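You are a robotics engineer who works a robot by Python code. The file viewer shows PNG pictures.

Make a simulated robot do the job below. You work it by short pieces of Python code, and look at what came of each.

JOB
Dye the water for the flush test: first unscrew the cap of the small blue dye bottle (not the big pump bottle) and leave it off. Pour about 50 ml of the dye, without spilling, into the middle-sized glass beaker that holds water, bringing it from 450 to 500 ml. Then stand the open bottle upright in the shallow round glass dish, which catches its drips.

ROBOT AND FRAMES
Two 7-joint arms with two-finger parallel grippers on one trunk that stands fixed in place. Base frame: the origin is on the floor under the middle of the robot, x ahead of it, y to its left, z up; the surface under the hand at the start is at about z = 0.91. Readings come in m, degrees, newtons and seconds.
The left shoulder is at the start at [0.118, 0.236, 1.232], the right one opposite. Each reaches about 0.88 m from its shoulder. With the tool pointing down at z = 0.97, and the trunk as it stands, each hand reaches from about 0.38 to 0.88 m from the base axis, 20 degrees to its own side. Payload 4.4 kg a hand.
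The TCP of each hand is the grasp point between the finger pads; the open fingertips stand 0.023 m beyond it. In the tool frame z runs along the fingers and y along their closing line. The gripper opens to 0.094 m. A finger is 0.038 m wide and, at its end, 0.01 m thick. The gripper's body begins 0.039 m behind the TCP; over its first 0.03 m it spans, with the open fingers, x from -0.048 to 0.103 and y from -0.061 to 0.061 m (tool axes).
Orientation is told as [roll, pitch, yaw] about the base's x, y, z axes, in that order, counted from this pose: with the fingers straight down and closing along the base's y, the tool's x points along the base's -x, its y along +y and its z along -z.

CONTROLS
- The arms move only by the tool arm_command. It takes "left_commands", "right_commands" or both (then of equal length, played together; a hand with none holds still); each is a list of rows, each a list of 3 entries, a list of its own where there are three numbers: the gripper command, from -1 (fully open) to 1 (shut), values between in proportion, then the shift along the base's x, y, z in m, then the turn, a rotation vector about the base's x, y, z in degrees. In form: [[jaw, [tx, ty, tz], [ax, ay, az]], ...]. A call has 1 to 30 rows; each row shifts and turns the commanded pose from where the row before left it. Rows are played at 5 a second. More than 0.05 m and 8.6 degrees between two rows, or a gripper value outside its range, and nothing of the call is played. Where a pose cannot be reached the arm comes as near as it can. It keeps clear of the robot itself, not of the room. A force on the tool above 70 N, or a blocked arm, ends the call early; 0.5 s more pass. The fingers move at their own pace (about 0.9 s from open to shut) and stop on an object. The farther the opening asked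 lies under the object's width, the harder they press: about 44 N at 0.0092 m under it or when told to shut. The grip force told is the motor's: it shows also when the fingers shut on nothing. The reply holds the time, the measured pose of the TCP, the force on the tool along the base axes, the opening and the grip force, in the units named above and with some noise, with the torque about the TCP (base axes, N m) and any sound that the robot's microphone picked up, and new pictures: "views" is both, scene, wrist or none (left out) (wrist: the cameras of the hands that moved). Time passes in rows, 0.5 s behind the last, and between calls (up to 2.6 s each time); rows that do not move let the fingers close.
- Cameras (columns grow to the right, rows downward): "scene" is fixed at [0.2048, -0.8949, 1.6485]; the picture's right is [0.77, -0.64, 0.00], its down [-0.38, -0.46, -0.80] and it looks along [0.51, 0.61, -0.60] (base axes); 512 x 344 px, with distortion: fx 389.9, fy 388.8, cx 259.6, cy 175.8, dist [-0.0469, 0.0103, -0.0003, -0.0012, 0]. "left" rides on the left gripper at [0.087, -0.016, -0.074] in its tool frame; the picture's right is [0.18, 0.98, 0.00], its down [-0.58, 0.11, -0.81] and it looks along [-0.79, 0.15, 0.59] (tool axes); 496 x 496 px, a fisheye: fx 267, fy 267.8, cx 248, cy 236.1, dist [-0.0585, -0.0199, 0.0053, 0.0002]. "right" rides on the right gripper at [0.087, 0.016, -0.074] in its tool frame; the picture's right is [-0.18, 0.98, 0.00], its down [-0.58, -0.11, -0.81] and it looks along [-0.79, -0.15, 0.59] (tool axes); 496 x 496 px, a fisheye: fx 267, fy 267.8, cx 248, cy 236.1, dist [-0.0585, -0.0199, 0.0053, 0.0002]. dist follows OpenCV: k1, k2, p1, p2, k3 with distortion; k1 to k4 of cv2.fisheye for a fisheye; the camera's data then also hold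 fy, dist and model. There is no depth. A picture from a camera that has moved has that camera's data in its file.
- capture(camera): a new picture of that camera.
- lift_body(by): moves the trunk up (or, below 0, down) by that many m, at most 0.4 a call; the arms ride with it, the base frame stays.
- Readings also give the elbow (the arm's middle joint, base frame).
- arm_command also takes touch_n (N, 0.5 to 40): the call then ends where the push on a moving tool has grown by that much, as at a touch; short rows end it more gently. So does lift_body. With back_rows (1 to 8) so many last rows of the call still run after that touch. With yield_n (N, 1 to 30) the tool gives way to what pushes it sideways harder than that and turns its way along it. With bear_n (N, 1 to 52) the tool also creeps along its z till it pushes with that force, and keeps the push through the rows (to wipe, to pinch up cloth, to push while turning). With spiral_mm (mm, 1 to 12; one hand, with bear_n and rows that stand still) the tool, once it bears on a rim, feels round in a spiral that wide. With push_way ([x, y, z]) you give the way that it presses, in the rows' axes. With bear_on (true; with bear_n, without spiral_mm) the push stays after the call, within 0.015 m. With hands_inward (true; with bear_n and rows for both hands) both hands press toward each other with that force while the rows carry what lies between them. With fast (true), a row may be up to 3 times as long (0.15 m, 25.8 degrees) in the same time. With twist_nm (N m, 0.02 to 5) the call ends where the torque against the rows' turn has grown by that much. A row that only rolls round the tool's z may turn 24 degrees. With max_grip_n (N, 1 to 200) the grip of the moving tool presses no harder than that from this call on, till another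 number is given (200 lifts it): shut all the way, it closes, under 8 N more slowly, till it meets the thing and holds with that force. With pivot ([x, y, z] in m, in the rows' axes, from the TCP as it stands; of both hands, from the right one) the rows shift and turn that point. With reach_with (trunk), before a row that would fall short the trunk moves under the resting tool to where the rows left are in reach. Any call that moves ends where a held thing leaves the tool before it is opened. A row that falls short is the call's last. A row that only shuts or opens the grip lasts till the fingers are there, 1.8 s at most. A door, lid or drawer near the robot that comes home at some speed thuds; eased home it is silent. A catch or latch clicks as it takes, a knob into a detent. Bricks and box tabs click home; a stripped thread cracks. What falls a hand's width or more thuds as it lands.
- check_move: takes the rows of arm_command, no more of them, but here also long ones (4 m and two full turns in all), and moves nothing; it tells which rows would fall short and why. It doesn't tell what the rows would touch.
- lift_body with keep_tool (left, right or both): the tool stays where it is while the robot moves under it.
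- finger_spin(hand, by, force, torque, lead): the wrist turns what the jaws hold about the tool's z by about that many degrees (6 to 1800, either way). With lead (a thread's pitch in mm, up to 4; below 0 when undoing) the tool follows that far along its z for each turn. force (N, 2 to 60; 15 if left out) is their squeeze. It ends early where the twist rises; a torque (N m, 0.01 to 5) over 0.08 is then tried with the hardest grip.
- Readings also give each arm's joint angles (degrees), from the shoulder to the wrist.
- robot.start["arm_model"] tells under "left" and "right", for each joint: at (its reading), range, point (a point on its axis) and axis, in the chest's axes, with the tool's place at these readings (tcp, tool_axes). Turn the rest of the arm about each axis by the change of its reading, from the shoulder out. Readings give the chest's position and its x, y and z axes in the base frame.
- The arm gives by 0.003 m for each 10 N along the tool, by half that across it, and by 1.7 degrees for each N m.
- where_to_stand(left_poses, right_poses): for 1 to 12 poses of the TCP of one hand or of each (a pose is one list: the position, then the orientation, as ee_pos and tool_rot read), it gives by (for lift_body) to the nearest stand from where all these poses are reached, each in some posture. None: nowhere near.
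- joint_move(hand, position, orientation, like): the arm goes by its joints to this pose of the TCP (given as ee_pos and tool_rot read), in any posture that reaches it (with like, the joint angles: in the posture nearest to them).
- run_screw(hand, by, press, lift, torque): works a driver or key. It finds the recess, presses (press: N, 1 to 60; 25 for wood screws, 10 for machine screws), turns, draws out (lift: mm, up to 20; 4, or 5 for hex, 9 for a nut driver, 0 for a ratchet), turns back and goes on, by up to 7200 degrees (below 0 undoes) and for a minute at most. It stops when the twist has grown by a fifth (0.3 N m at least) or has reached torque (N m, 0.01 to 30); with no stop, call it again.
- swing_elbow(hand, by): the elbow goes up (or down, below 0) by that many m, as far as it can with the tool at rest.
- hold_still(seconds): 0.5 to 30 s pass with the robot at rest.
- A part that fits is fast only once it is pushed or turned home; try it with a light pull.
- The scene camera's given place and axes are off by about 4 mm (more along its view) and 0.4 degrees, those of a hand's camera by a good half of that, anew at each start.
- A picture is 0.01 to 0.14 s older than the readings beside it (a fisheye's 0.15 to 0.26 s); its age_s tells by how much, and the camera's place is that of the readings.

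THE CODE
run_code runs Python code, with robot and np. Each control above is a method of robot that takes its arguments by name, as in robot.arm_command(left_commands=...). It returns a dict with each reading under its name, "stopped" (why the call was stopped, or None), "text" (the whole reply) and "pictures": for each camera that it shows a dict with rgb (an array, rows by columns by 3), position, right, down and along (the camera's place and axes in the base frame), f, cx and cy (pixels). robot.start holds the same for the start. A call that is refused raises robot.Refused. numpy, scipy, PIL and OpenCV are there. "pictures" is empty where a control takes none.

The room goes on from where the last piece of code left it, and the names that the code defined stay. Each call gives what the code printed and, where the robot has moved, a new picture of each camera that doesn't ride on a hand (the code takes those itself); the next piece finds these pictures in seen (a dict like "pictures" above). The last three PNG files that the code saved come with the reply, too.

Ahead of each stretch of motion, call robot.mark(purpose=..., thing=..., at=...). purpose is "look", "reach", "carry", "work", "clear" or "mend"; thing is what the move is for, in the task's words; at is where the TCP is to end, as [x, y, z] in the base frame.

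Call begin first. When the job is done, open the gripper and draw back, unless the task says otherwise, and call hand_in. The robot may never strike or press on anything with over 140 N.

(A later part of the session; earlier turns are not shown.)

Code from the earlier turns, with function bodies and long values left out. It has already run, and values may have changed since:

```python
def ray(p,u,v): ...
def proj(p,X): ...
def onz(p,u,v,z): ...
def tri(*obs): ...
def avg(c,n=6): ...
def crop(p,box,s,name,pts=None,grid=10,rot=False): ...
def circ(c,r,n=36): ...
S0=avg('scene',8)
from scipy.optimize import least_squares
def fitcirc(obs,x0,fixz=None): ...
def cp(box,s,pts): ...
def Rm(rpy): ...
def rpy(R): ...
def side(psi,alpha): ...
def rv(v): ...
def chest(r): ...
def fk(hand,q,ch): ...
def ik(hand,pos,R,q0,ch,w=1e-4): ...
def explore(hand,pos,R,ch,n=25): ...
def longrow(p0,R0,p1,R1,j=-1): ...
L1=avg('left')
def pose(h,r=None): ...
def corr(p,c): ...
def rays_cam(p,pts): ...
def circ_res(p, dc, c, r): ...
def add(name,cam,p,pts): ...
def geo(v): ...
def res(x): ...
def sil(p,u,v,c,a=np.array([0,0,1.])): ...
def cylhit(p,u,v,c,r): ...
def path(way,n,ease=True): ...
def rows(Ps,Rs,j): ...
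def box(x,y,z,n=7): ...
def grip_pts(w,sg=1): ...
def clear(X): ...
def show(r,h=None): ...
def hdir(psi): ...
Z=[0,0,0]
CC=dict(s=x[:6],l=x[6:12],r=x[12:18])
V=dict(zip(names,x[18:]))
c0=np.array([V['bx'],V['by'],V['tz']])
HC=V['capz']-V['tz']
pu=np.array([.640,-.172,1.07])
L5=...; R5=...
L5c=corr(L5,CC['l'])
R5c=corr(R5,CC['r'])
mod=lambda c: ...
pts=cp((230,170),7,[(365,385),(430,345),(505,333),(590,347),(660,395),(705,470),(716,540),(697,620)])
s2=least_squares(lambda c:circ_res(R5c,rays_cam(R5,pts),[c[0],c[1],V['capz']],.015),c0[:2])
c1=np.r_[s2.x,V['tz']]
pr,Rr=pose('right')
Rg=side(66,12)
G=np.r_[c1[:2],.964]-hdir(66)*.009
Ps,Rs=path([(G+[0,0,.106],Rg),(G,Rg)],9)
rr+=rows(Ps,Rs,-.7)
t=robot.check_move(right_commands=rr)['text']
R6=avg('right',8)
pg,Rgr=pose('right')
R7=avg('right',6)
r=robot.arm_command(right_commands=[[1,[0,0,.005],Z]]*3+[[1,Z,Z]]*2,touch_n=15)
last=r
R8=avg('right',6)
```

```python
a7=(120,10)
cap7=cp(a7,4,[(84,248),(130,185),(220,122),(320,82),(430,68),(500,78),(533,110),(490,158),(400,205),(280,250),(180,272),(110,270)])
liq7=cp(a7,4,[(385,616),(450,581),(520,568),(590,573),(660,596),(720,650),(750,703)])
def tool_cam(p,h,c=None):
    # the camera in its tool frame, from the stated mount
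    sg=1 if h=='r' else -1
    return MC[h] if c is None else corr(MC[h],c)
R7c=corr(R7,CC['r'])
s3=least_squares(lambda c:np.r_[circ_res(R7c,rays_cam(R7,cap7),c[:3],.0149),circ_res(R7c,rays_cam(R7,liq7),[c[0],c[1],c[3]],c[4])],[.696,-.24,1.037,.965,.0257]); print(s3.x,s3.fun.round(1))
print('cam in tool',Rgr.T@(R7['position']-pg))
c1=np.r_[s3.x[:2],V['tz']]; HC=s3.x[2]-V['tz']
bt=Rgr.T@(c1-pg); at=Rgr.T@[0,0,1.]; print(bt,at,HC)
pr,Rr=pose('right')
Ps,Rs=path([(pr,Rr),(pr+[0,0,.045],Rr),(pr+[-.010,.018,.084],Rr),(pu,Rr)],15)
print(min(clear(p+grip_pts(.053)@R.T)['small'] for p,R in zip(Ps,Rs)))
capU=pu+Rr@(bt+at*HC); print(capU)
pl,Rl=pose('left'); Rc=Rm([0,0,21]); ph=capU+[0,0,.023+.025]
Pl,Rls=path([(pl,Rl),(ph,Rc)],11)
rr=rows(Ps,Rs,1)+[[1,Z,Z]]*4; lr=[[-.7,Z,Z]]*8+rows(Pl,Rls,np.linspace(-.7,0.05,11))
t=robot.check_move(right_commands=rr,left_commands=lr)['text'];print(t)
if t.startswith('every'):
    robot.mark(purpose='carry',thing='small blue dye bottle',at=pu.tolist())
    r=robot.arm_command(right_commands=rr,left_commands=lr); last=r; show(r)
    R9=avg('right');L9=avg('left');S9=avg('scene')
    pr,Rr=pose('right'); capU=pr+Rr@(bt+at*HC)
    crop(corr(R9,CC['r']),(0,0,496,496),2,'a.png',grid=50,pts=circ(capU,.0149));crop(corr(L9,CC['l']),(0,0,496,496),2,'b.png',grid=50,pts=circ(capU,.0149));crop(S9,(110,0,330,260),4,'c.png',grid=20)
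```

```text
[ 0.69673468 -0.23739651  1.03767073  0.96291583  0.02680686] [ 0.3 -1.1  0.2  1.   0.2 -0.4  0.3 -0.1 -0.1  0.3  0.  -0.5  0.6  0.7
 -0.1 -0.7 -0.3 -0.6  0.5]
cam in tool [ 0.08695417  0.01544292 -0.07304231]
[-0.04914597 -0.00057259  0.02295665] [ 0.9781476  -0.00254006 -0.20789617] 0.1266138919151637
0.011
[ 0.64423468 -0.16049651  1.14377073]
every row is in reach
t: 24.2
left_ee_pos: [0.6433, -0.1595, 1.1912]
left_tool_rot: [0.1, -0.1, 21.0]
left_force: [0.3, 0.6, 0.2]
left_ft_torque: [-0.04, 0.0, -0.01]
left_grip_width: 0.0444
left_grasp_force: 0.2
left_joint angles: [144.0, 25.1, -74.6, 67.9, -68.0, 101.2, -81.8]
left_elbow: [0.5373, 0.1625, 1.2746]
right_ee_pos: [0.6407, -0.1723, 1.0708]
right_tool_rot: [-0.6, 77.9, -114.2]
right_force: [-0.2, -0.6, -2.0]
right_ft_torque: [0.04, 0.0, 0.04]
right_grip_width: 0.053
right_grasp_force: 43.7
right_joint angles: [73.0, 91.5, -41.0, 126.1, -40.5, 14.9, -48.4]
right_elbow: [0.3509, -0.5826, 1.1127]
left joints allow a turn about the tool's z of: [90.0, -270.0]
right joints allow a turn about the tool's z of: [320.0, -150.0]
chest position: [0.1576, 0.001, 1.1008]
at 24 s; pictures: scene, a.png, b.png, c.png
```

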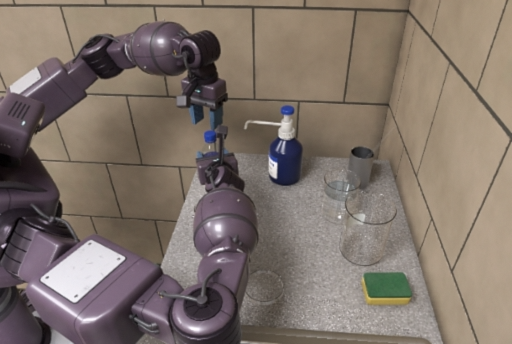

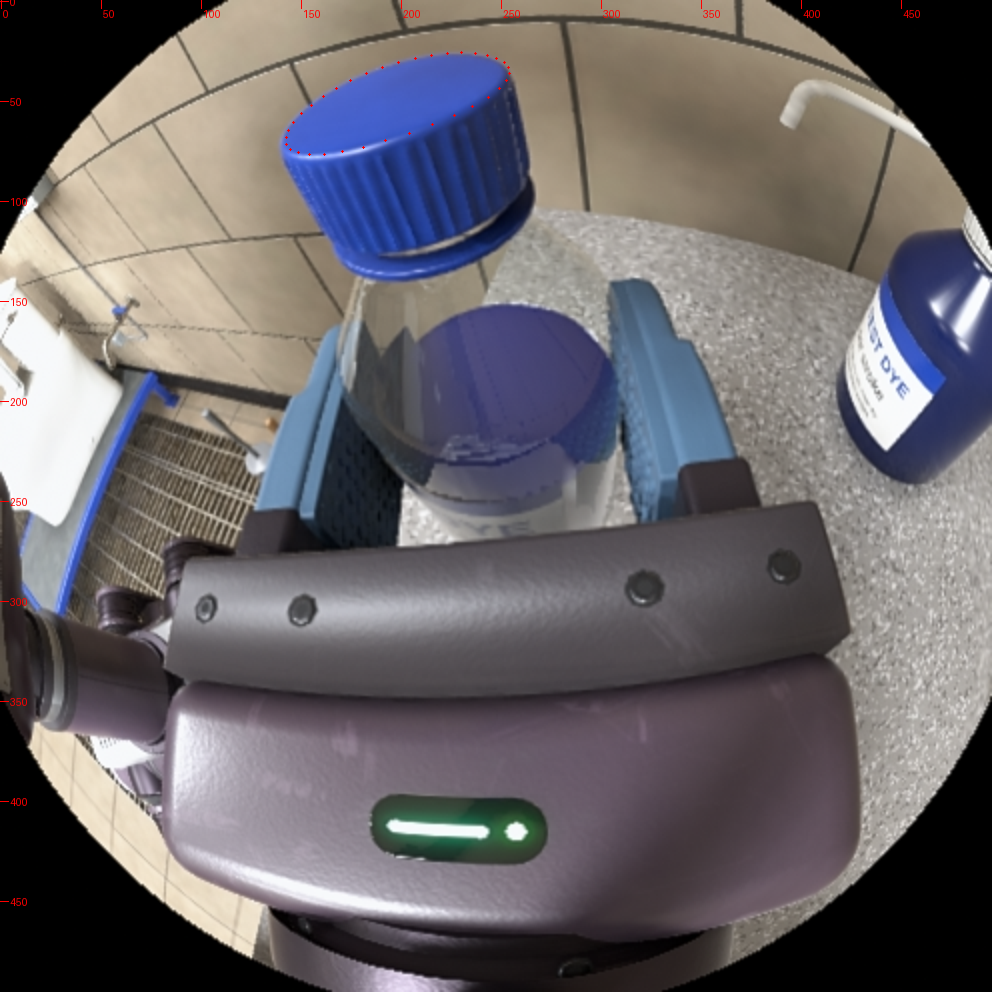

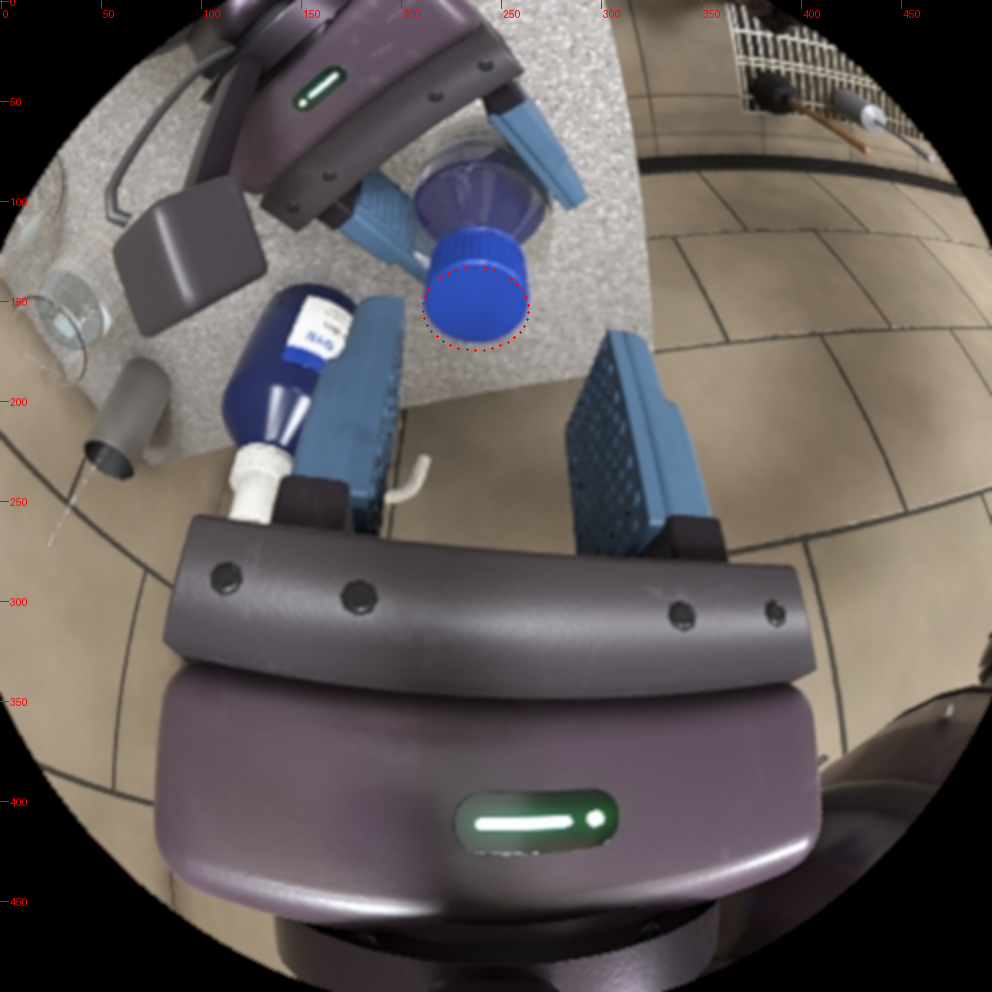

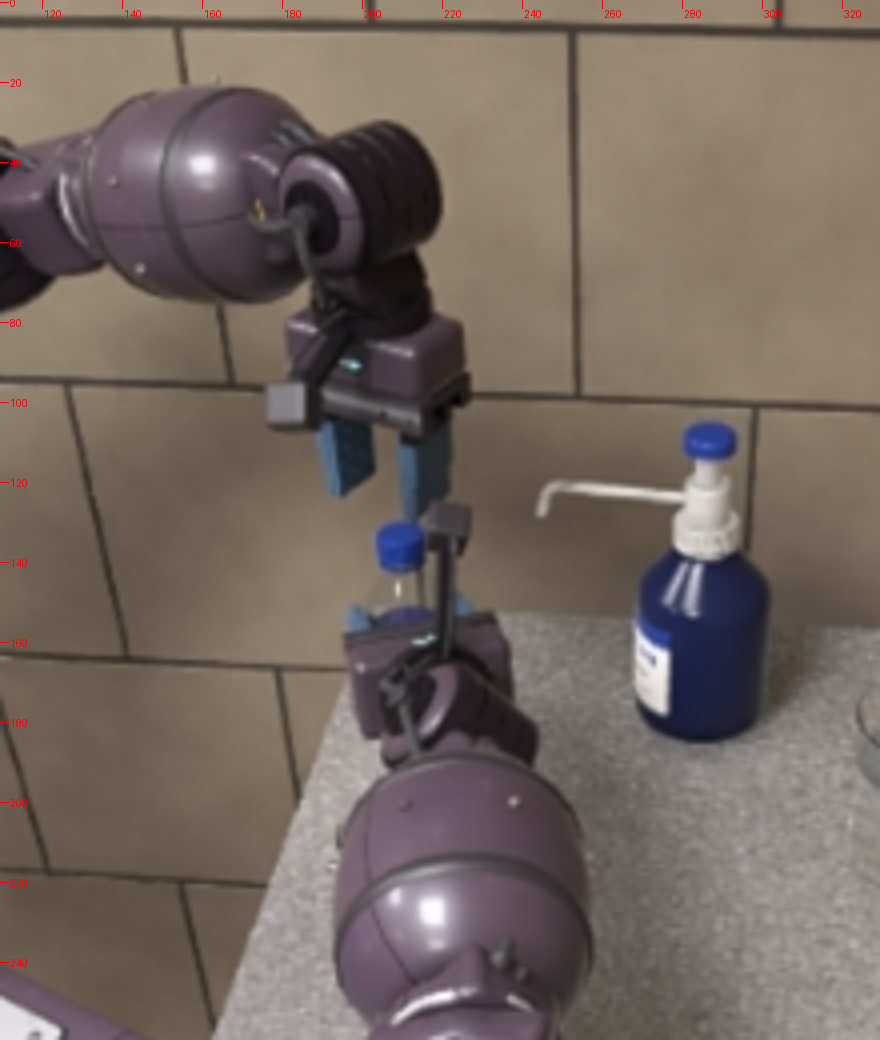

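```python
pl,Rl=pose('left');w=last['left_grip_width']
tips=np.array([pl+Rl@[a,b,.023] for a in(.019,-.019) for b in(-w/2,w/2)])
L9c=corr(L9,CC['l']);R9c=corr(R9,CC['r'])
print(proj(L9c,tips),proj(L9,tips))
crop(L9c,(170,50,350,230),6,'a.png',pts=np.vstack([tips,circ(capU,.0149)]))
print(capU, onz(L9c,237,149.5,capU[2]),onz(L9,237,149.5,capU[2]))
cb=pr+Rr@bt
print('cap edges',[cylhit(R9c,*uv,cb,.015) for uv in cp(a7,4,[(300,250),(385,455),(390,478),(395,512)])])
print(sil(R9c,*cp(a7,4,[(565,220)])[0],cb),sil(R9c,*cp(a7,4,[(140,372)])[0],cb))
```

```text
[[197.672936   145.27212663]
 [293.63773703 159.1666882 ]
 [194.09811369 202.45918643]
 [273.57748224 212.05453711]] [[202.58066775 145.03806946]
 [298.99374777 159.63702101]
 [197.93112512 202.64355174]
 [277.79946172 212.47273463]]
[ 0.64498268 -0.16067534  1.14454896] [ 0.64167916 -0.16283973  1.14454896] [ 0.64290998 -0.16479826  1.14454896]
cap edges [np.float64(0.12607956925984265), np.float64(0.10968499421829092), np.float64(0.10766780123436392), np.float64(0.10459274585797473)]
(0.0149, 0.1164) (-0.016, 0.1163)
at 24 s; pictures: a.png
```

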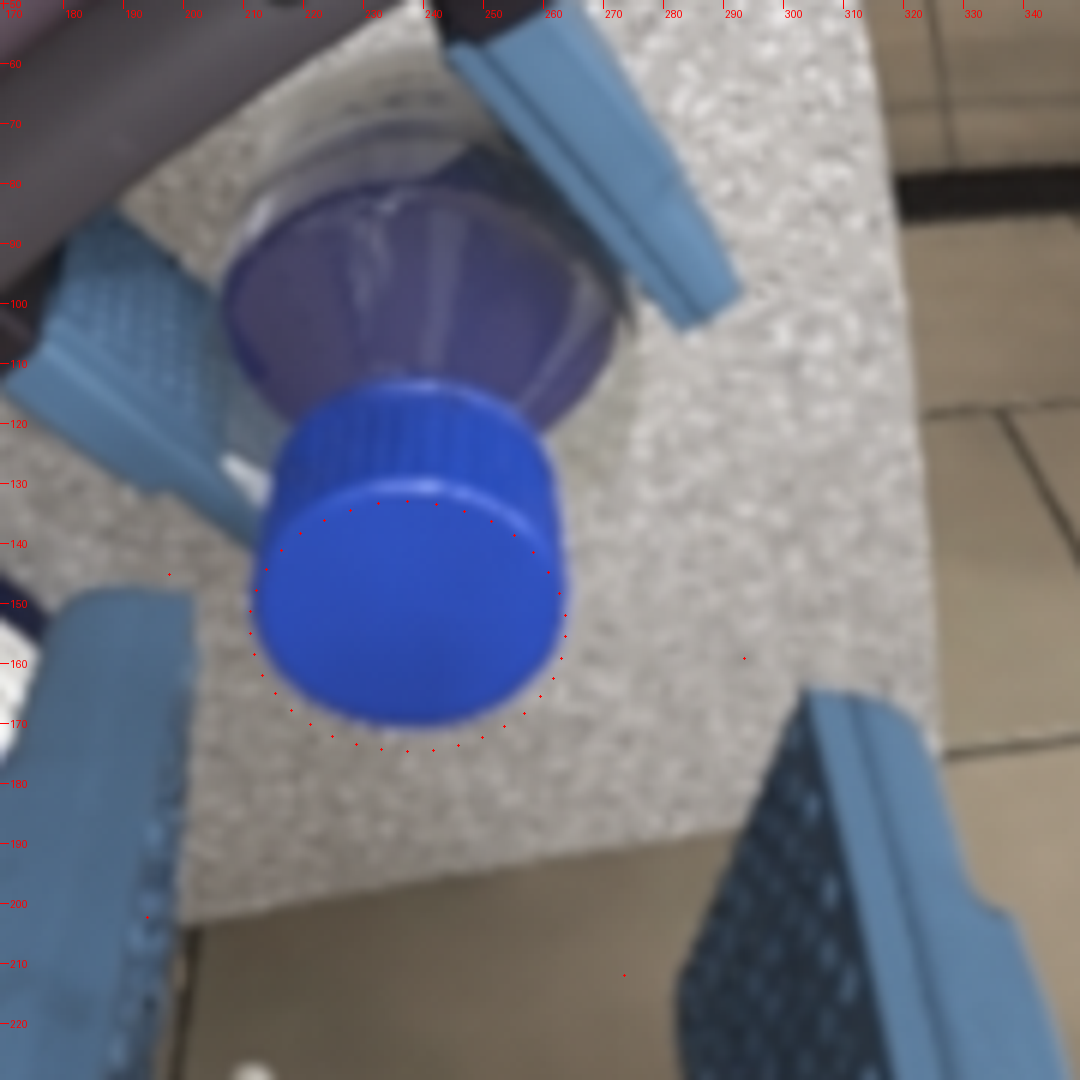

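```python
def avg(c,n=6):
    ps=[robot.capture(camera=c)['pictures'][c] for i in range(n)]
    p=dict(ps[-1]); p['rgb']=np.clip(np.mean([q['rgb'].astype(float) for q in ps],0)+.5,0,255).astype(np.uint8)
    for k in ('position','right','down','along'): p[k]=np.mean([q[k] for q in ps],0)
    return p
tgt=np.array([.6437,-.1622,1.1535])
robot.mark(purpose='reach',thing='cap of the dye bottle',at=tgt.tolist())
Pl,Rls=path([(ph,Rc),(tgt,Rc)],6)
r=robot.arm_command(left_commands=rows(Pl,Rls,0.05),touch_n=6); last=r; show(r)
R10=avg('right');L10=avg('left')
pl,Rl=pose('left');w=last['left_grip_width']
tips=np.array([pl+Rl@[a,b,.023] for a in(.019,-.019) for b in(-w/2,w/2)])
crop(corr(L10,CC['l']),(150,70,350,270),5,'a.png',pts=np.vstack([tips,circ(capU,.0149)]))
crop(corr(R10,CC['r']),(40,0,400,260),3,'b.png',grid=20,pts=np.vstack([tips,circ(capU,.0149)]))
```

```text
t: 26.4
left_ee_pos: [0.6433, -0.1616, 1.1529]
left_tool_rot: [0.0, -0.1, 21.0]
left_force: [-0.6, -0.8, 0.4]
left_ft_torque: [0.02, -0.03, -0.01]
left_grip_width: 0.0444
left_grasp_force: 0.1
left_joint angles: [141.7, 25.5, -76.9, 71.7, -68.8, 97.3, -80.3]
left_elbow: [0.5462, 0.1688, 1.2582]
right_ee_pos: [0.6406, -0.1723, 1.071]
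right_tool_rot: [-0.6, 78.0, -114.1]
right_force: [1.0, 1.1, -1.8]
right_ft_torque: [-0.01, 0.0, 0.02]
right_grip_width: 0.053
right_grasp_force: 43.8
right_joint angles: [73.1, 91.5, -40.9, 126.1, -40.5, 14.8, -48.3]
right_elbow: [0.3509, -0.5826, 1.1127]
left joints allow a turn about the tool's z of: [90.0, -270.0]
chest position: [0.1577, 0.0009, 1.1005]
at 26 s; pictures: scene, a.png, b.png
```

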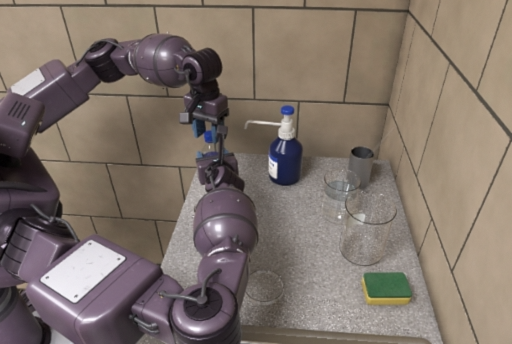

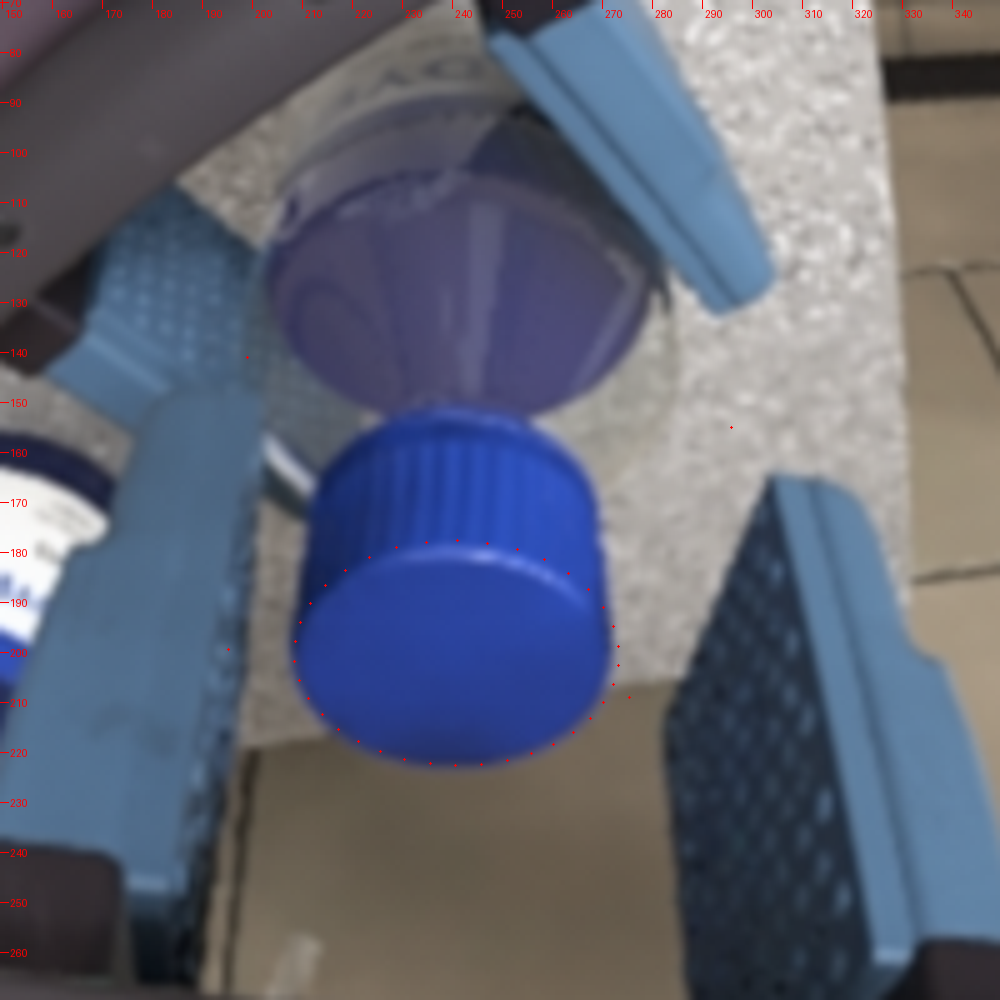

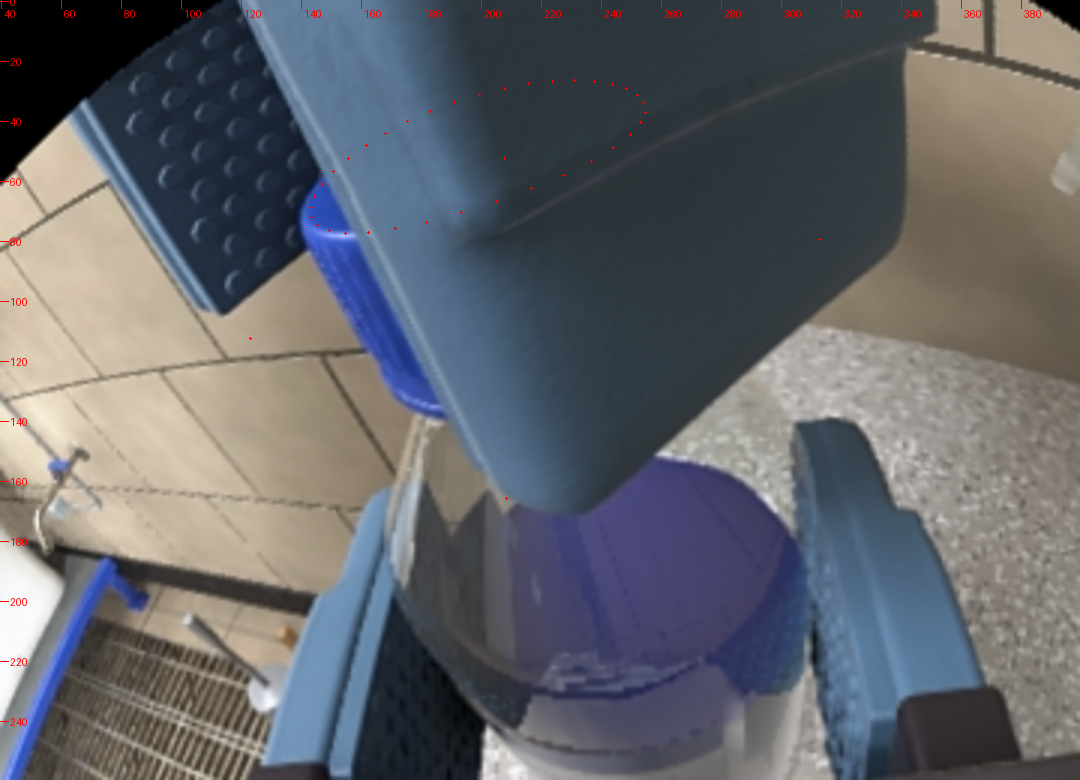

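```python
L10c=corr(L10,CC['l'])
def onplane(p,u,v,pt,n):
    o,d=ray(p,u,v); return o+d*((pt-o)@n)/(d@n)
for uv in [(96,257),(397,283)]:
    print('rail',Rl.T@(onplane(L10c,*uv,pl+Rl@[0,0,-.039],Rl[:,2])-pl))
crop(L10,(0,0,496,496),2,'a.png',grid=50)
S10=avg('scene');crop(S10,(160,70,250,170),10,'b.png')
pr,Rr=pose('right')
M=np.stack([R10['right'],R10['down'],R10['along']],1)
cbx=np.array([R10['position']+M@[a,b,c] for a in(-.0125,.0125) for b in(-.0125,.0125) for c in(-.002,-.026)])
print(np.c_[np.hypot(*(cbx-capU)[:,:2].T),cbx[:,2]].round(4))
crop(L9c,(30,60,180,200),6,'c.png',pts=cbx)
```

```text
rail [ 0.01689793 -0.04786287 -0.039     ]
rail [ 0.01672618  0.05778338 -0.039     ]
[[0.0552 1.1802]
 [0.0655 1.2017]
 [0.0777 1.1702]
 [0.0878 1.1917]
 [0.0635 1.1756]
 [0.0739 1.1972]
 [0.0832 1.1656]
 [0.0938 1.1871]]
at 26 s; pictures: a.png, b.png, c.png
```

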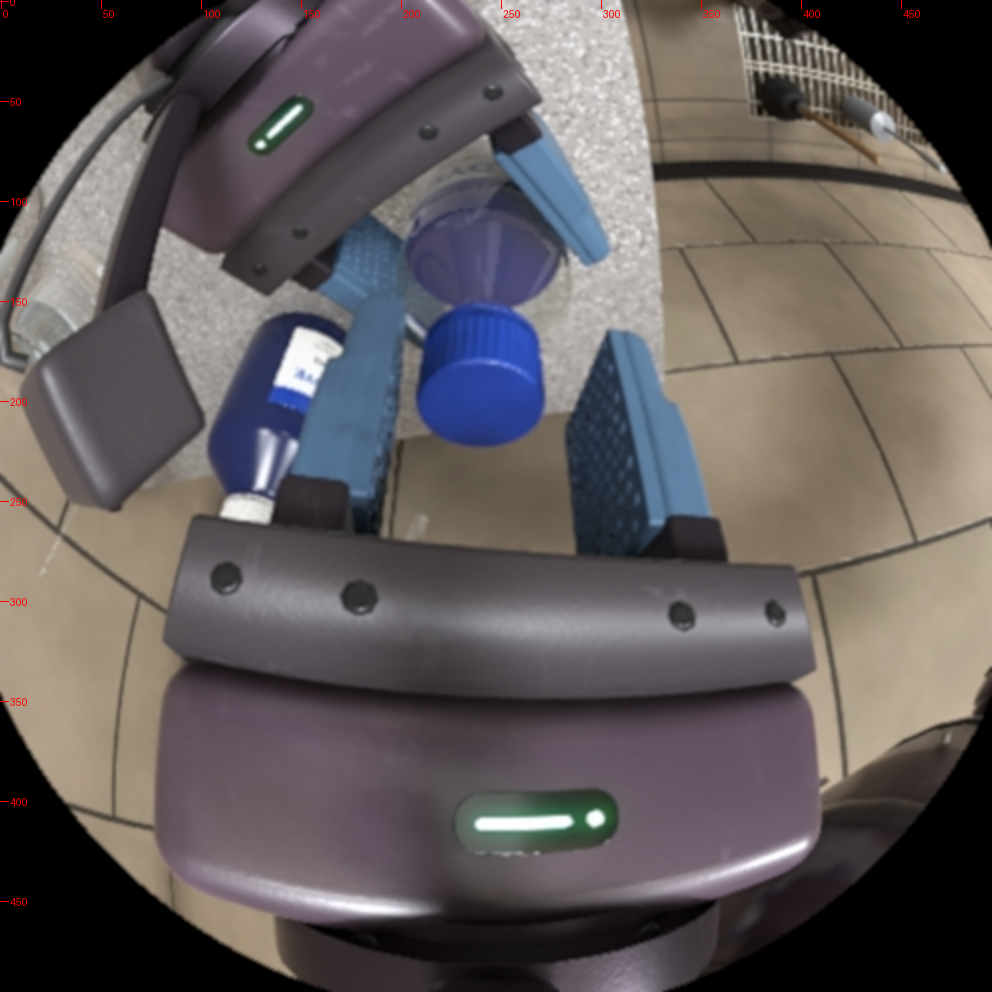

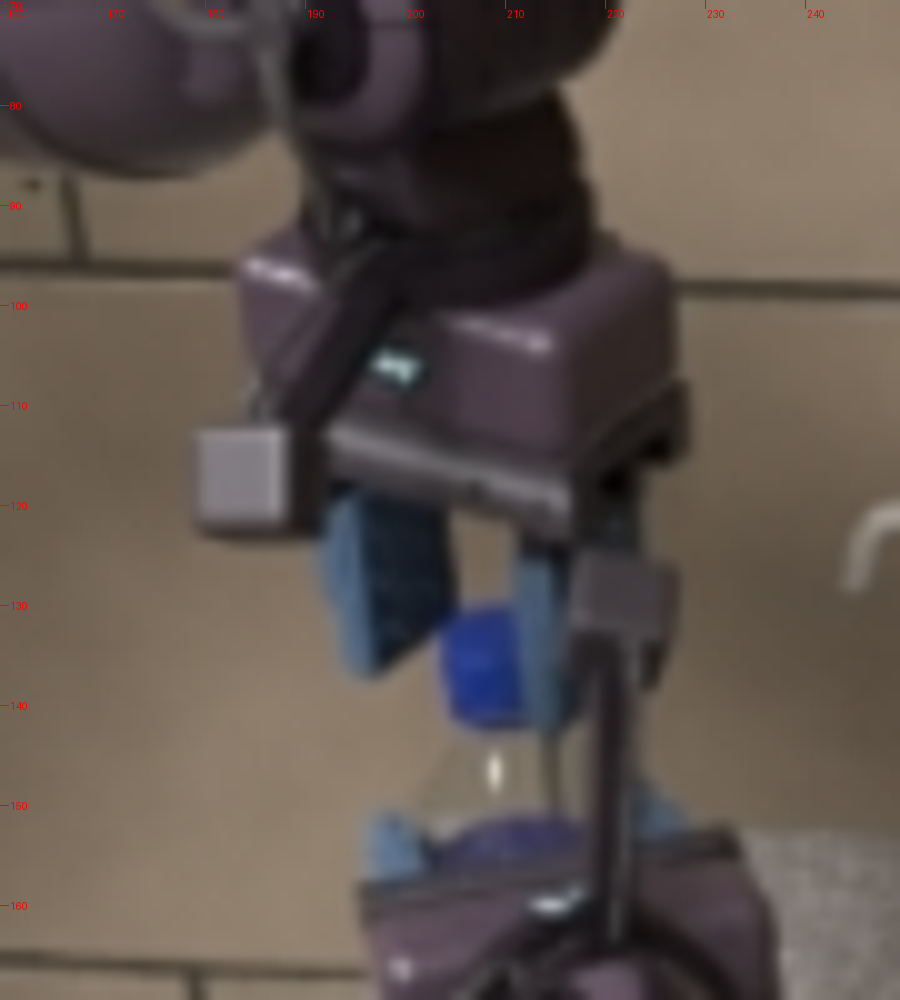

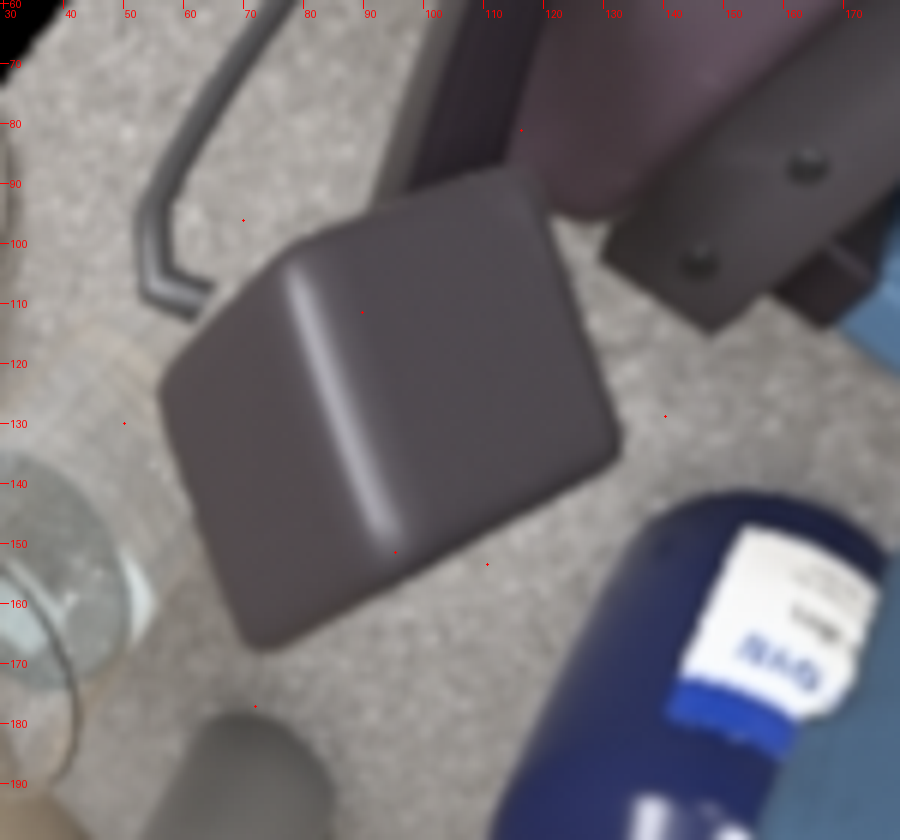

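```python
robot.mark(purpose='work',thing='cap of the dye bottle',at=(tgt+[.0009,-.0021,.003]).tolist())
r=robot.arm_command(left_commands=[[.15,[.0009,-.0021,0],Z],[1,Z,Z],[1,Z,Z]]); last=r; show(r)
if np.linalg.norm(r['left_mean force'])<14:
    r=robot.finger_spin(hand='left',by=-150,force=40,torque=1.5,lead=-3); last=r; show(r)
R11=avg('right',3);L11=avg('left',3)
crop(L11,(0,0,496,496),2,'a.png',grid=50);crop(R11,(0,0,496,496),2,'b.png',grid=50)
```

```text
t: 27.5
left_ee_pos: [0.6442, -0.1636, 1.1534]
left_tool_rot: [0.1, 0.0, 21.0]
left_force: [-1.2, 0.6, -0.1]
left_mean force: [-0.43, -0.09, -0.2]
left_ft_torque: [0.02, 0.02, 0.0]
left_grip_width: 0.0282
left_grasp_force: 43.9
left_joint angles: [141.8, 25.0, -76.9, 70.9, -68.9, 97.4, -80.6]
left_elbow: [0.5498, 0.1635, 1.2624]
right_ee_pos: [0.6409, -0.1724, 1.0706]
right_tool_rot: [-0.6, 78.0, -114.4]
right_force: [0.4, -0.2, -1.2]
right_mean force: [0.19, 0.25, -1.46]
right_ft_torque: [-0.01, 0.03, 0.01]
right_grip_width: 0.053
right_grasp_force: 43.6
right_joint angles: [73.1, 91.5, -41.0, 126.1, -40.5, 14.9, -48.3]
right_elbow: [0.3509, -0.5826, 1.1127]
left joints allow a turn about the tool's z of: [90.0, -270.0]
chest position: [0.1587, -0.0001, 1.1015]
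t: 35.2
left_ee_pos: [0.6443, -0.1629, 1.1553]
left_tool_rot: [0.2, 0.2, 171.2]
left_force: [0.6, -0.1, 0.0]
left_mean force: [0.24, -0.33, 0.71]
left_ft_torque: [0.0, 0.02, 0.0]
left_grip_width: 0.0443
left_grasp_force: 0.1
left_joint angles: [150.8, 26.2, -91.9, 71.0, -56.2, 88.3, 65.0]
left_elbow: [0.524, 0.1646, 1.3078]
right_ee_pos: [0.6405, -0.1724, 1.071]
right_tool_rot: [0.5, 78.1, -113.8]
right_force: [-0.5, 0.3, -1.9]
right_mean force: [-0.83, 0.06, -2.19]
right_ft_torque: [-0.01, -0.01, 0.01]
right_grip_width: 0.053
right_grasp_force: 43.5
right_joint angles: [73.4, 91.8, -41.2, 126.3, -40.8, 14.4, -47.9]
right_elbow: [0.3521, -0.5813, 1.1164]
chest position: [0.1587, -0.0001, 1.1015]
fingers rolled: -150.0
strokes: 2
at 35 s; pictures: scene, a.png, b.png
```

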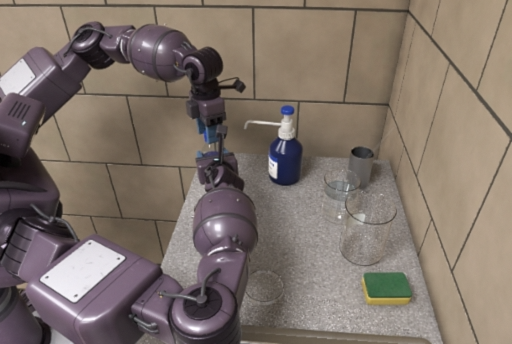

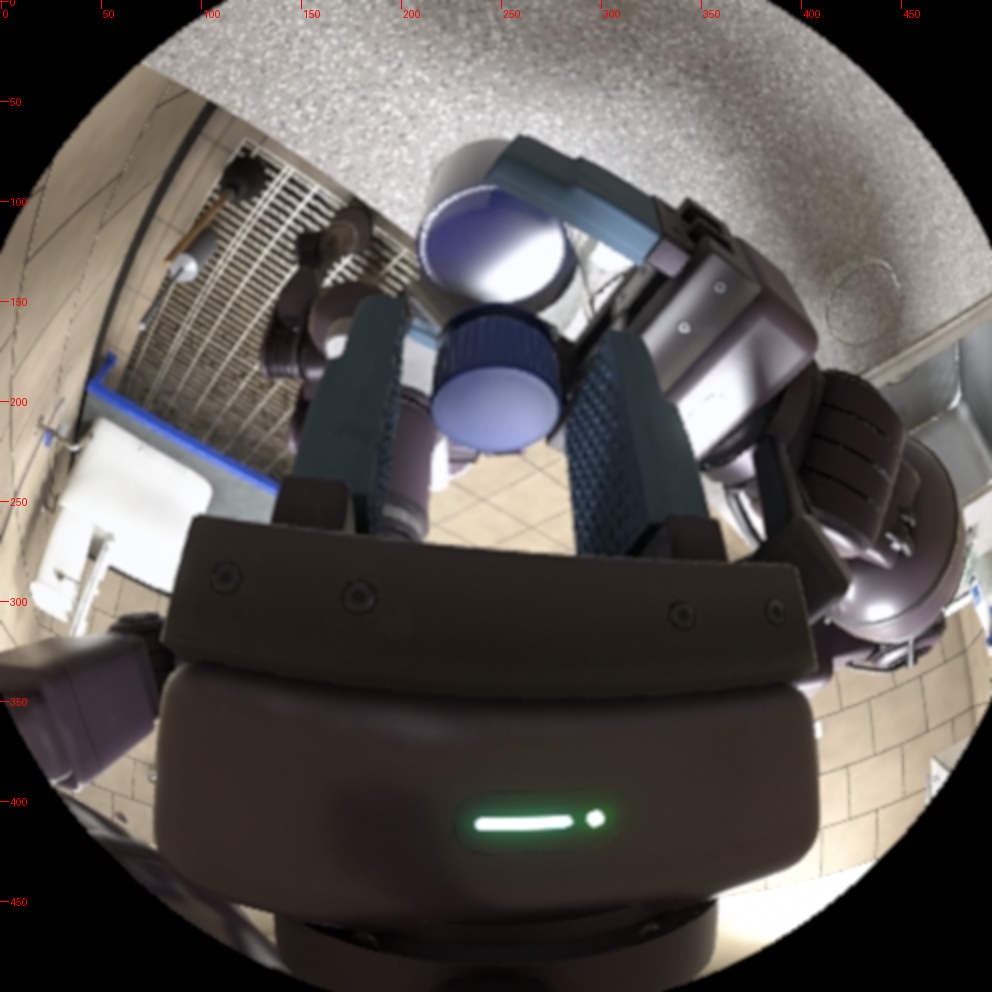

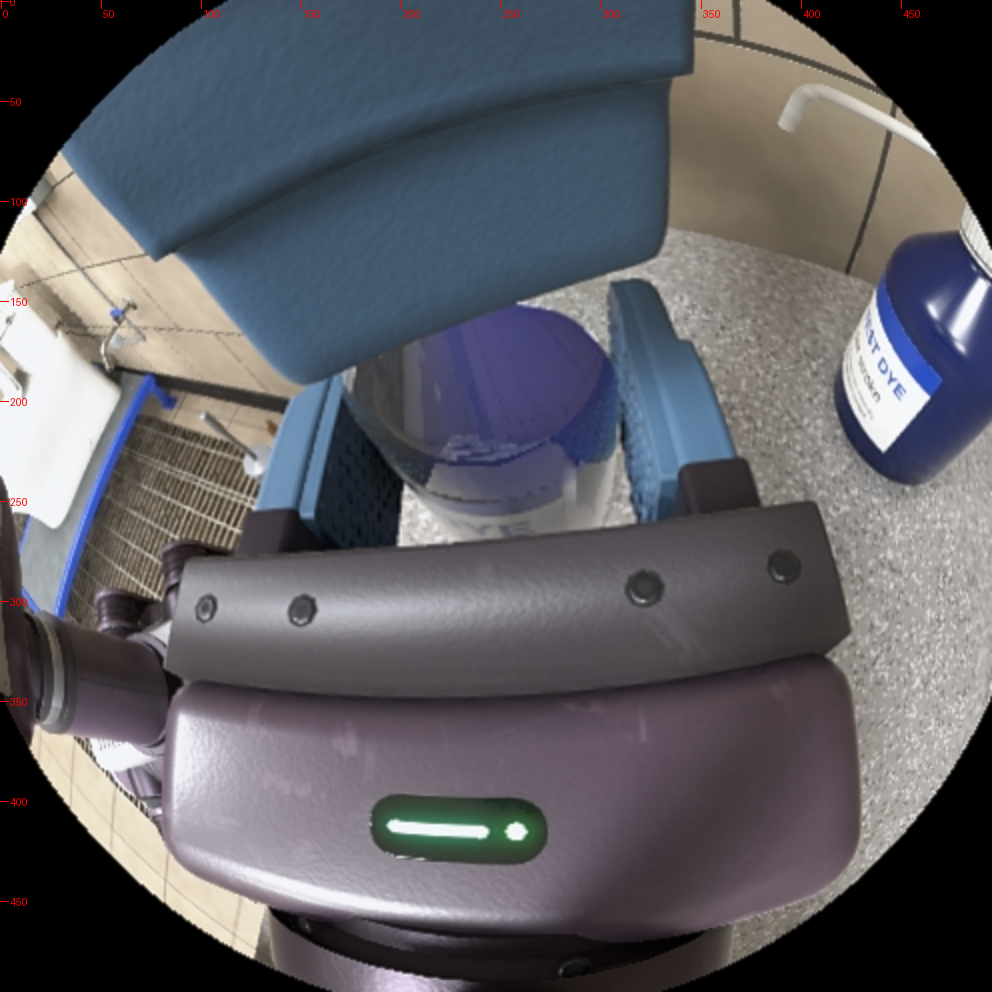

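```python
def stroke(deg=184,n=8):
    global last
    rws=[[.1,Z,[0,0,-deg/n]]]*n+[[.1,Z,Z],[1,Z,Z]]
    r=robot.arm_command(left_commands=rws,max_grip_n=25); last=r
    print({k:r[k] for k in('left_ee_pos','left_tool_rot','left_force','left_grip_width','left_grasp_force','stopped')})
    if r['stopped']: return
    r=robot.arm_command(left_commands=[[1,[0,0,.003*deg/360/n],[0,0,deg/n]]]*n,twist_nm=1.0); last=r; show(r,'left')
    if r['stopped']: return
    r=robot.arm_command(left_commands=[[1,[0,0,.001],Z]]*6,touch_n=4); last=r; show(r)
robot.mark(purpose='work',thing='cap of the dye bottle',at=[.6443,-.1635,1.16])
stroke()
R11=avg('right',3);L11=avg('left',3)
crop(L11,(150,70,350,270),5,'a.png');crop(R11,(0,0,496,496),2,'b.png',grid=50)
```

```text
{'left_ee_pos': [0.6447, -0.1632, 1.1553], 'left_tool_rot': [0.3, 0.2, -13.0], 'left_force': [0.4, -0.8, -0.2], 'left_grip_width': 0.0288, 'left_grasp_force': 21.8, 'stopped': None}
t: 40.7
left_ee_pos: [0.6449, -0.1627, 1.1568]
left_tool_rot: [0.1, 0.2, 171.3]
left_force: [-0.7, 0.4, 0.3]
left_ft_torque: [-0.02, 0.02, 0.01]
left_grip_width: 0.0288
left_grasp_force: 21.4
left_joint angles: [150.7, 26.1, -91.6, 70.7, -56.2, 88.7, 64.9]
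left_elbow: [0.5214, 0.1637, 1.3056]
left joints allow a turn about the tool's z of: [240.0, -120.0]
chest position: [0.159, 0.0001, 1.1012]
t: 42.3
left_ee_pos: [0.6458, -0.164, 1.1625]
left_tool_rot: [0.1, 0.1, 171.0]
left_force: [0.0, 0.3, 0.4]
left_ft_torque: [0.01, 0.02, 0.02]
left_grip_width: 0.0288
left_grasp_force: 21.4
left_joint angles: [151.0, 26.0, -91.4, 70.1, -56.1, 89.4, 64.4]
left_elbow: [0.52, 0.1643, 1.3122]
right_ee_pos: [0.6405, -0.1723, 1.0708]
right_tool_rot: [0.3, 78.0, -113.8]
right_force: [0.1, 0.5, -1.9]
right_ft_torque: [-0.02, 0.04, 0.01]
right_grip_width: 0.053
right_grasp_force: 44.2
right_joint angles: [73.4, 91.7, -41.3, 126.3, -40.8, 14.4, -47.9]
right_elbow: [0.3543, -0.5836, 1.1179]
left joints allow a turn about the tool's z of: [240.0, -120.0]
chest position: [0.1593, 0.0, 1.1011]
at 42 s; pictures: scene, a.png, b.png
```

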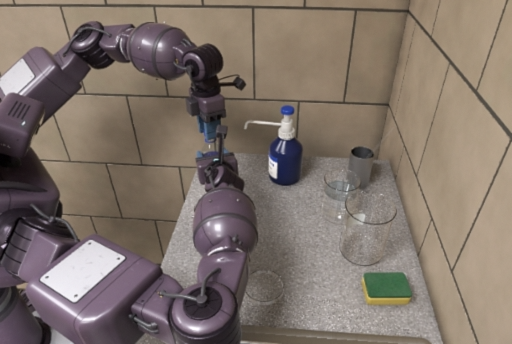

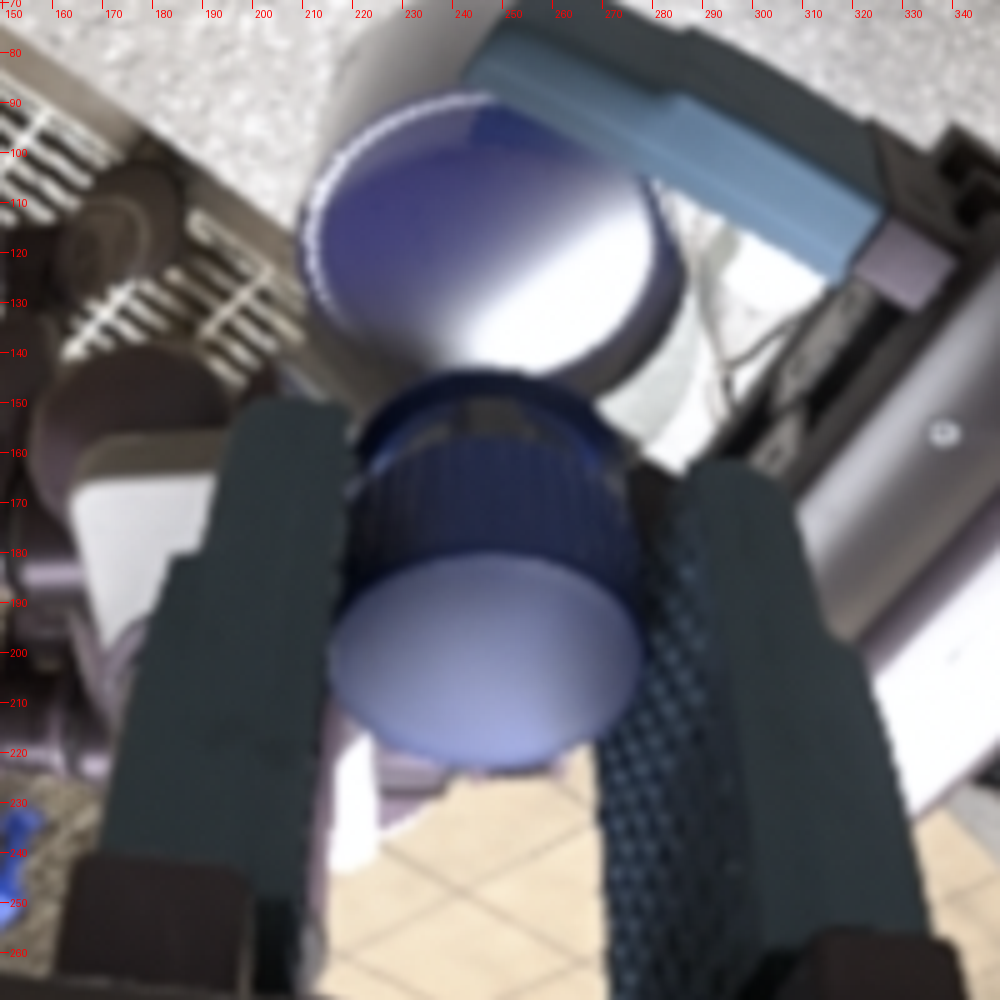

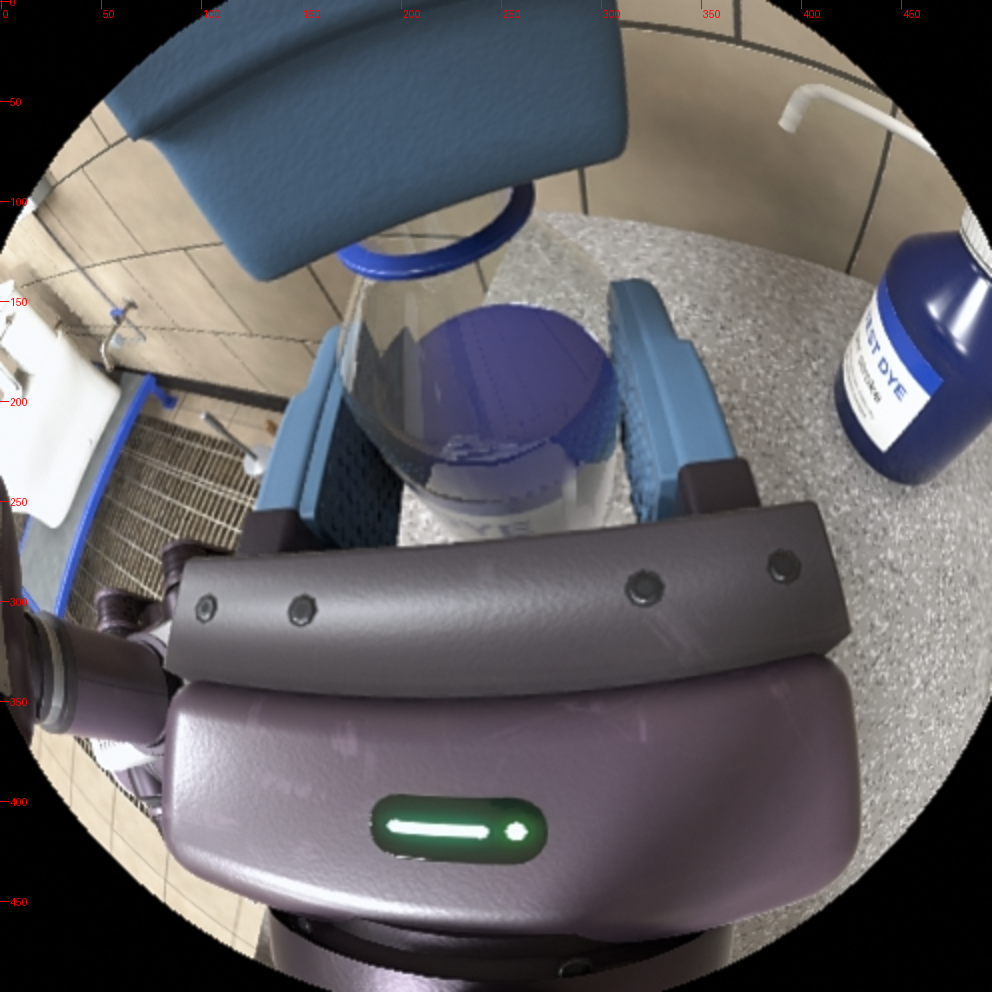

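```python
ch1=chest(last)
W=np.array([V['wx'],V['wy'],V['wrz']])
HM=.1245
prof=np.array([[0,.026],[.003,.0278],[.02,.0278],[.04,.0278],[.06,.0278],[.07,.0278],[.08,.0278],[.085,.025],[.09,.0215],[.095,.018],[.1,.015],[.106,.016],[.115,.0135],[HM,.0135]])
def bframe():
    e1=np.cross([0,1.,0],at);e1/=np.linalg.norm(e1); return np.stack([e1,np.cross(at,e1),at],1)
def bottle_pts(): return bt+np.vstack([circ([0,0,h],r_,24) for h,r_ in prof])@bframe().T
def upright(psi):
    R=side(psi,12); a=R@at; v=np.cross(a,[0,0,1.]); return rv(np.degrees(v))@R
def pourpose(th,dyaw,psi,back=.018,up=.032):
    d=hdir(dyaw); ax=np.cross([0,0,1.],d); T=rv(ax*th); R=T@upright(psi)
    lip=W-back*d+[0,0,up]
    return lip-T@d*.012-R@(bt+at*HM),R
ALL=np.vstack([grip_pts(.053),bottle_pts()])
Sc=corr(S0,CC['s'])
Mt=Rr.T@np.stack([R10['right'],R10['down'],R10['along']],1)
def vcam(p,R):
    q=dict(R10);q['position']=p+R@[.087,.016,-.074];q['right'],q['down'],q['along']=(R@Mt).T;return corr(q,CC['r'])
for dyaw,psi in [(-90,0),(-80,-15),(-80,-5),(-70,-5),(-70,5),(-75,-20),(-60,0)]:
    print(dyaw,psi)
    for th in (72,88):
        p,R=pourpose(th,dyaw,psi,up=.038 if th<80 else .03)
        q,e1,e2=ik('right',p,R,[80,70,-50,90,-90,25,50],ch1)
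        print('  ',th,p.round(3),clear(p+ALL@R.T),q.round(0),round(e1,4),'handcam',proj(vcam(p,R),np.array([V['wx'],V['wy'],1.0])).round(0),'scene cam/wrist',proj(Sc,np.array([p+R@[.095,.016,-.08],p+R@[0,0,-.162]])).round(0).tolist())
```

```text
-90 0
   72 [ 0.862 -0.326  1.058] {'small': 0.08, 'water': 0.003, 'big': 0.035, 'pump': 0.021, 'spout': 0.147, 'table': 0.077} [  61.   49.   -1.   98. -150.   40.   92.] 0.0 handcam [[455.  69.]] scene cam/wrist [[331.0, 180.0], [279.0, 184.0]]
   88 [ 0.862 -0.326  1.07 ] {'small': 0.074, 'water': 0.004, 'big': 0.039, 'pump': 0.027, 'spout': 0.159, 'table': 0.097} [100.  85. -76. 100. -17. -29.  22.] 0.0 handcam [[443.  18.]] scene cam/wrist [[331.0, 186.0], [279.0, 183.0]]
-80 -15
   72 [ 0.847 -0.328  1.063] {'small': 0.131, 'water': 0.01, 'big': 0.042, 'pump': 0.023, 'spout': 0.15, 'table': 0.102} [  79.   77.  -35.   98. -123.   45.  108.] 0.0 handcam [[393.  25.]] scene cam/wrist [[334.0, 170.0], [282.0, 161.0]]
   88 [ 0.848 -0.329  1.075] {'small': 0.146, 'water': 0.016, 'big': 0.03, 'pump': 0.024, 'spout': 0.158, 'table': 0.117} [  80.   80.  -36.   96. -111.   38.  113.] 0.0 handcam [[379. -12.]] scene cam/wrist [[337.0, 177.0], [290.0, 162.0]]
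-80 -5
   72 [ 0.847 -0.329  1.061] {'small': 0.112, 'water': 0.01, 'big': 0.034, 'pump': 0.023, 'spout': 0.152, 'table': 0.094} [  68.   71.  -21.   99. -130.   40.  103.] 0.0 handcam [[419.  39.]] scene cam/wrist [[335.0, 175.0], [282.0, 174.0]]
   88 [ 0.847 -0.329  1.073] {'small': 0.123, 'water': 0.016, 'big': 0.025, 'pump': 0.024, 'spout': 0.158, 'table': 0.113} [  68.   71.  -20.   98. -121.   35.  110.] 0.0 handcam [[405.  -2.]] scene cam/wrist [[336.0, 182.0], [287.0, 174.0]]
-70 -5
   72 [ 0.832 -0.334  1.063] {'small': 0.143, 'water': 0.01, 'big': 0.035, 'pump': 0.033, 'spout': 0.155, 'table': 0.102} [  82.   84.  -42.   98. -104.   35.   93.] 0.0 handcam [[393.  25.]] scene cam/wrist [[339.0, 171.0], [289.0, 168.0]]
   88 [ 0.833 -0.335  1.075] {'small': 0.148, 'water': 0.016, 'big': 0.018, 'pump': 0.032, 'spout': 0.158, 'table': 0.117} [ 84.  86. -46.  95. -85.  30.  90.] 0.0 handcam [[379. -12.]] scene cam/wrist [[342.0, 178.0], [298.0, 168.0]]
-70 5
   72 [ 0.832 -0.335  1.061] {'small': 0.137, 'water': 0.01, 'big': 0.025, 'pump': 0.033, 'spout': 0.155, 'table': 0.094} [  74.   83.  -36.   98. -106.   24.   89.] 0.0 handcam [[419.  39.]] scene cam/wrist [[340.0, 176.0], [290.0, 181.0]]
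   88 [ 0.832 -0.335  1.073] {'small': 0.142, 'water': 0.016, 'big': 0.009, 'pump': 0.032, 'spout': 0.158, 'table': 0.113} [ 79.  86. -44.  97. -86.  17.  88.] 0.0 handcam [[405.  -2.]] scene cam/wrist [[341.0, 183.0], [296.0, 181.0]]
-75 -20
   72 [ 0.841 -0.33   1.065] {'small': 0.145, 'water': 0.01, 'big': 0.046, 'pump': 0.027, 'spout': 0.151, 'table': 0.105} [  88.   81.  -45.   96. -110.   50.  103.] 0.0 handcam [[367.  13.]] scene cam/wrist [[336.0, 165.0], [286.0, 151.0]]
   88 [ 0.841 -0.331  1.077] {'small': 0.157, 'water': 0.016, 'big': 0.032, 'pump': 0.027, 'spout': 0.159, 'table': 0.118} [ 90.  83. -47.  92. -92.  44. 102.] 0.0 handcam [[353. -20.]] scene cam/wrist [[340.0, 173.0], [297.0, 152.0]]
-60 0
   72 [ 0.819 -0.342  1.064] {'small': 0.156, 'water': 0.009, 'big': 0.035, 'pump': 0.05, 'spout': 0.158, 'table': 0.103} [ 85.  87. -46.  95. -83.  37.  72.] 0.0 handcam [[380.  19.]] scene cam/wrist [[344.0, 170.0], [298.0, 167.0]]
   88 [ 0.82  -0.343  1.076] {'small': 0.161, 'water': 0.016, 'big': 0.017, 'pump': 0.049, 'spout': 0.158, 'table': 0.117} [ 83.  85. -42.  90. -67.  41.  70.] 0.0 handcam [[366. -17.]] scene cam/wrist [[348.0, 176.0], [309.0, 167.0]]
at 42 s; pictures: none, as the robot has not moved
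```

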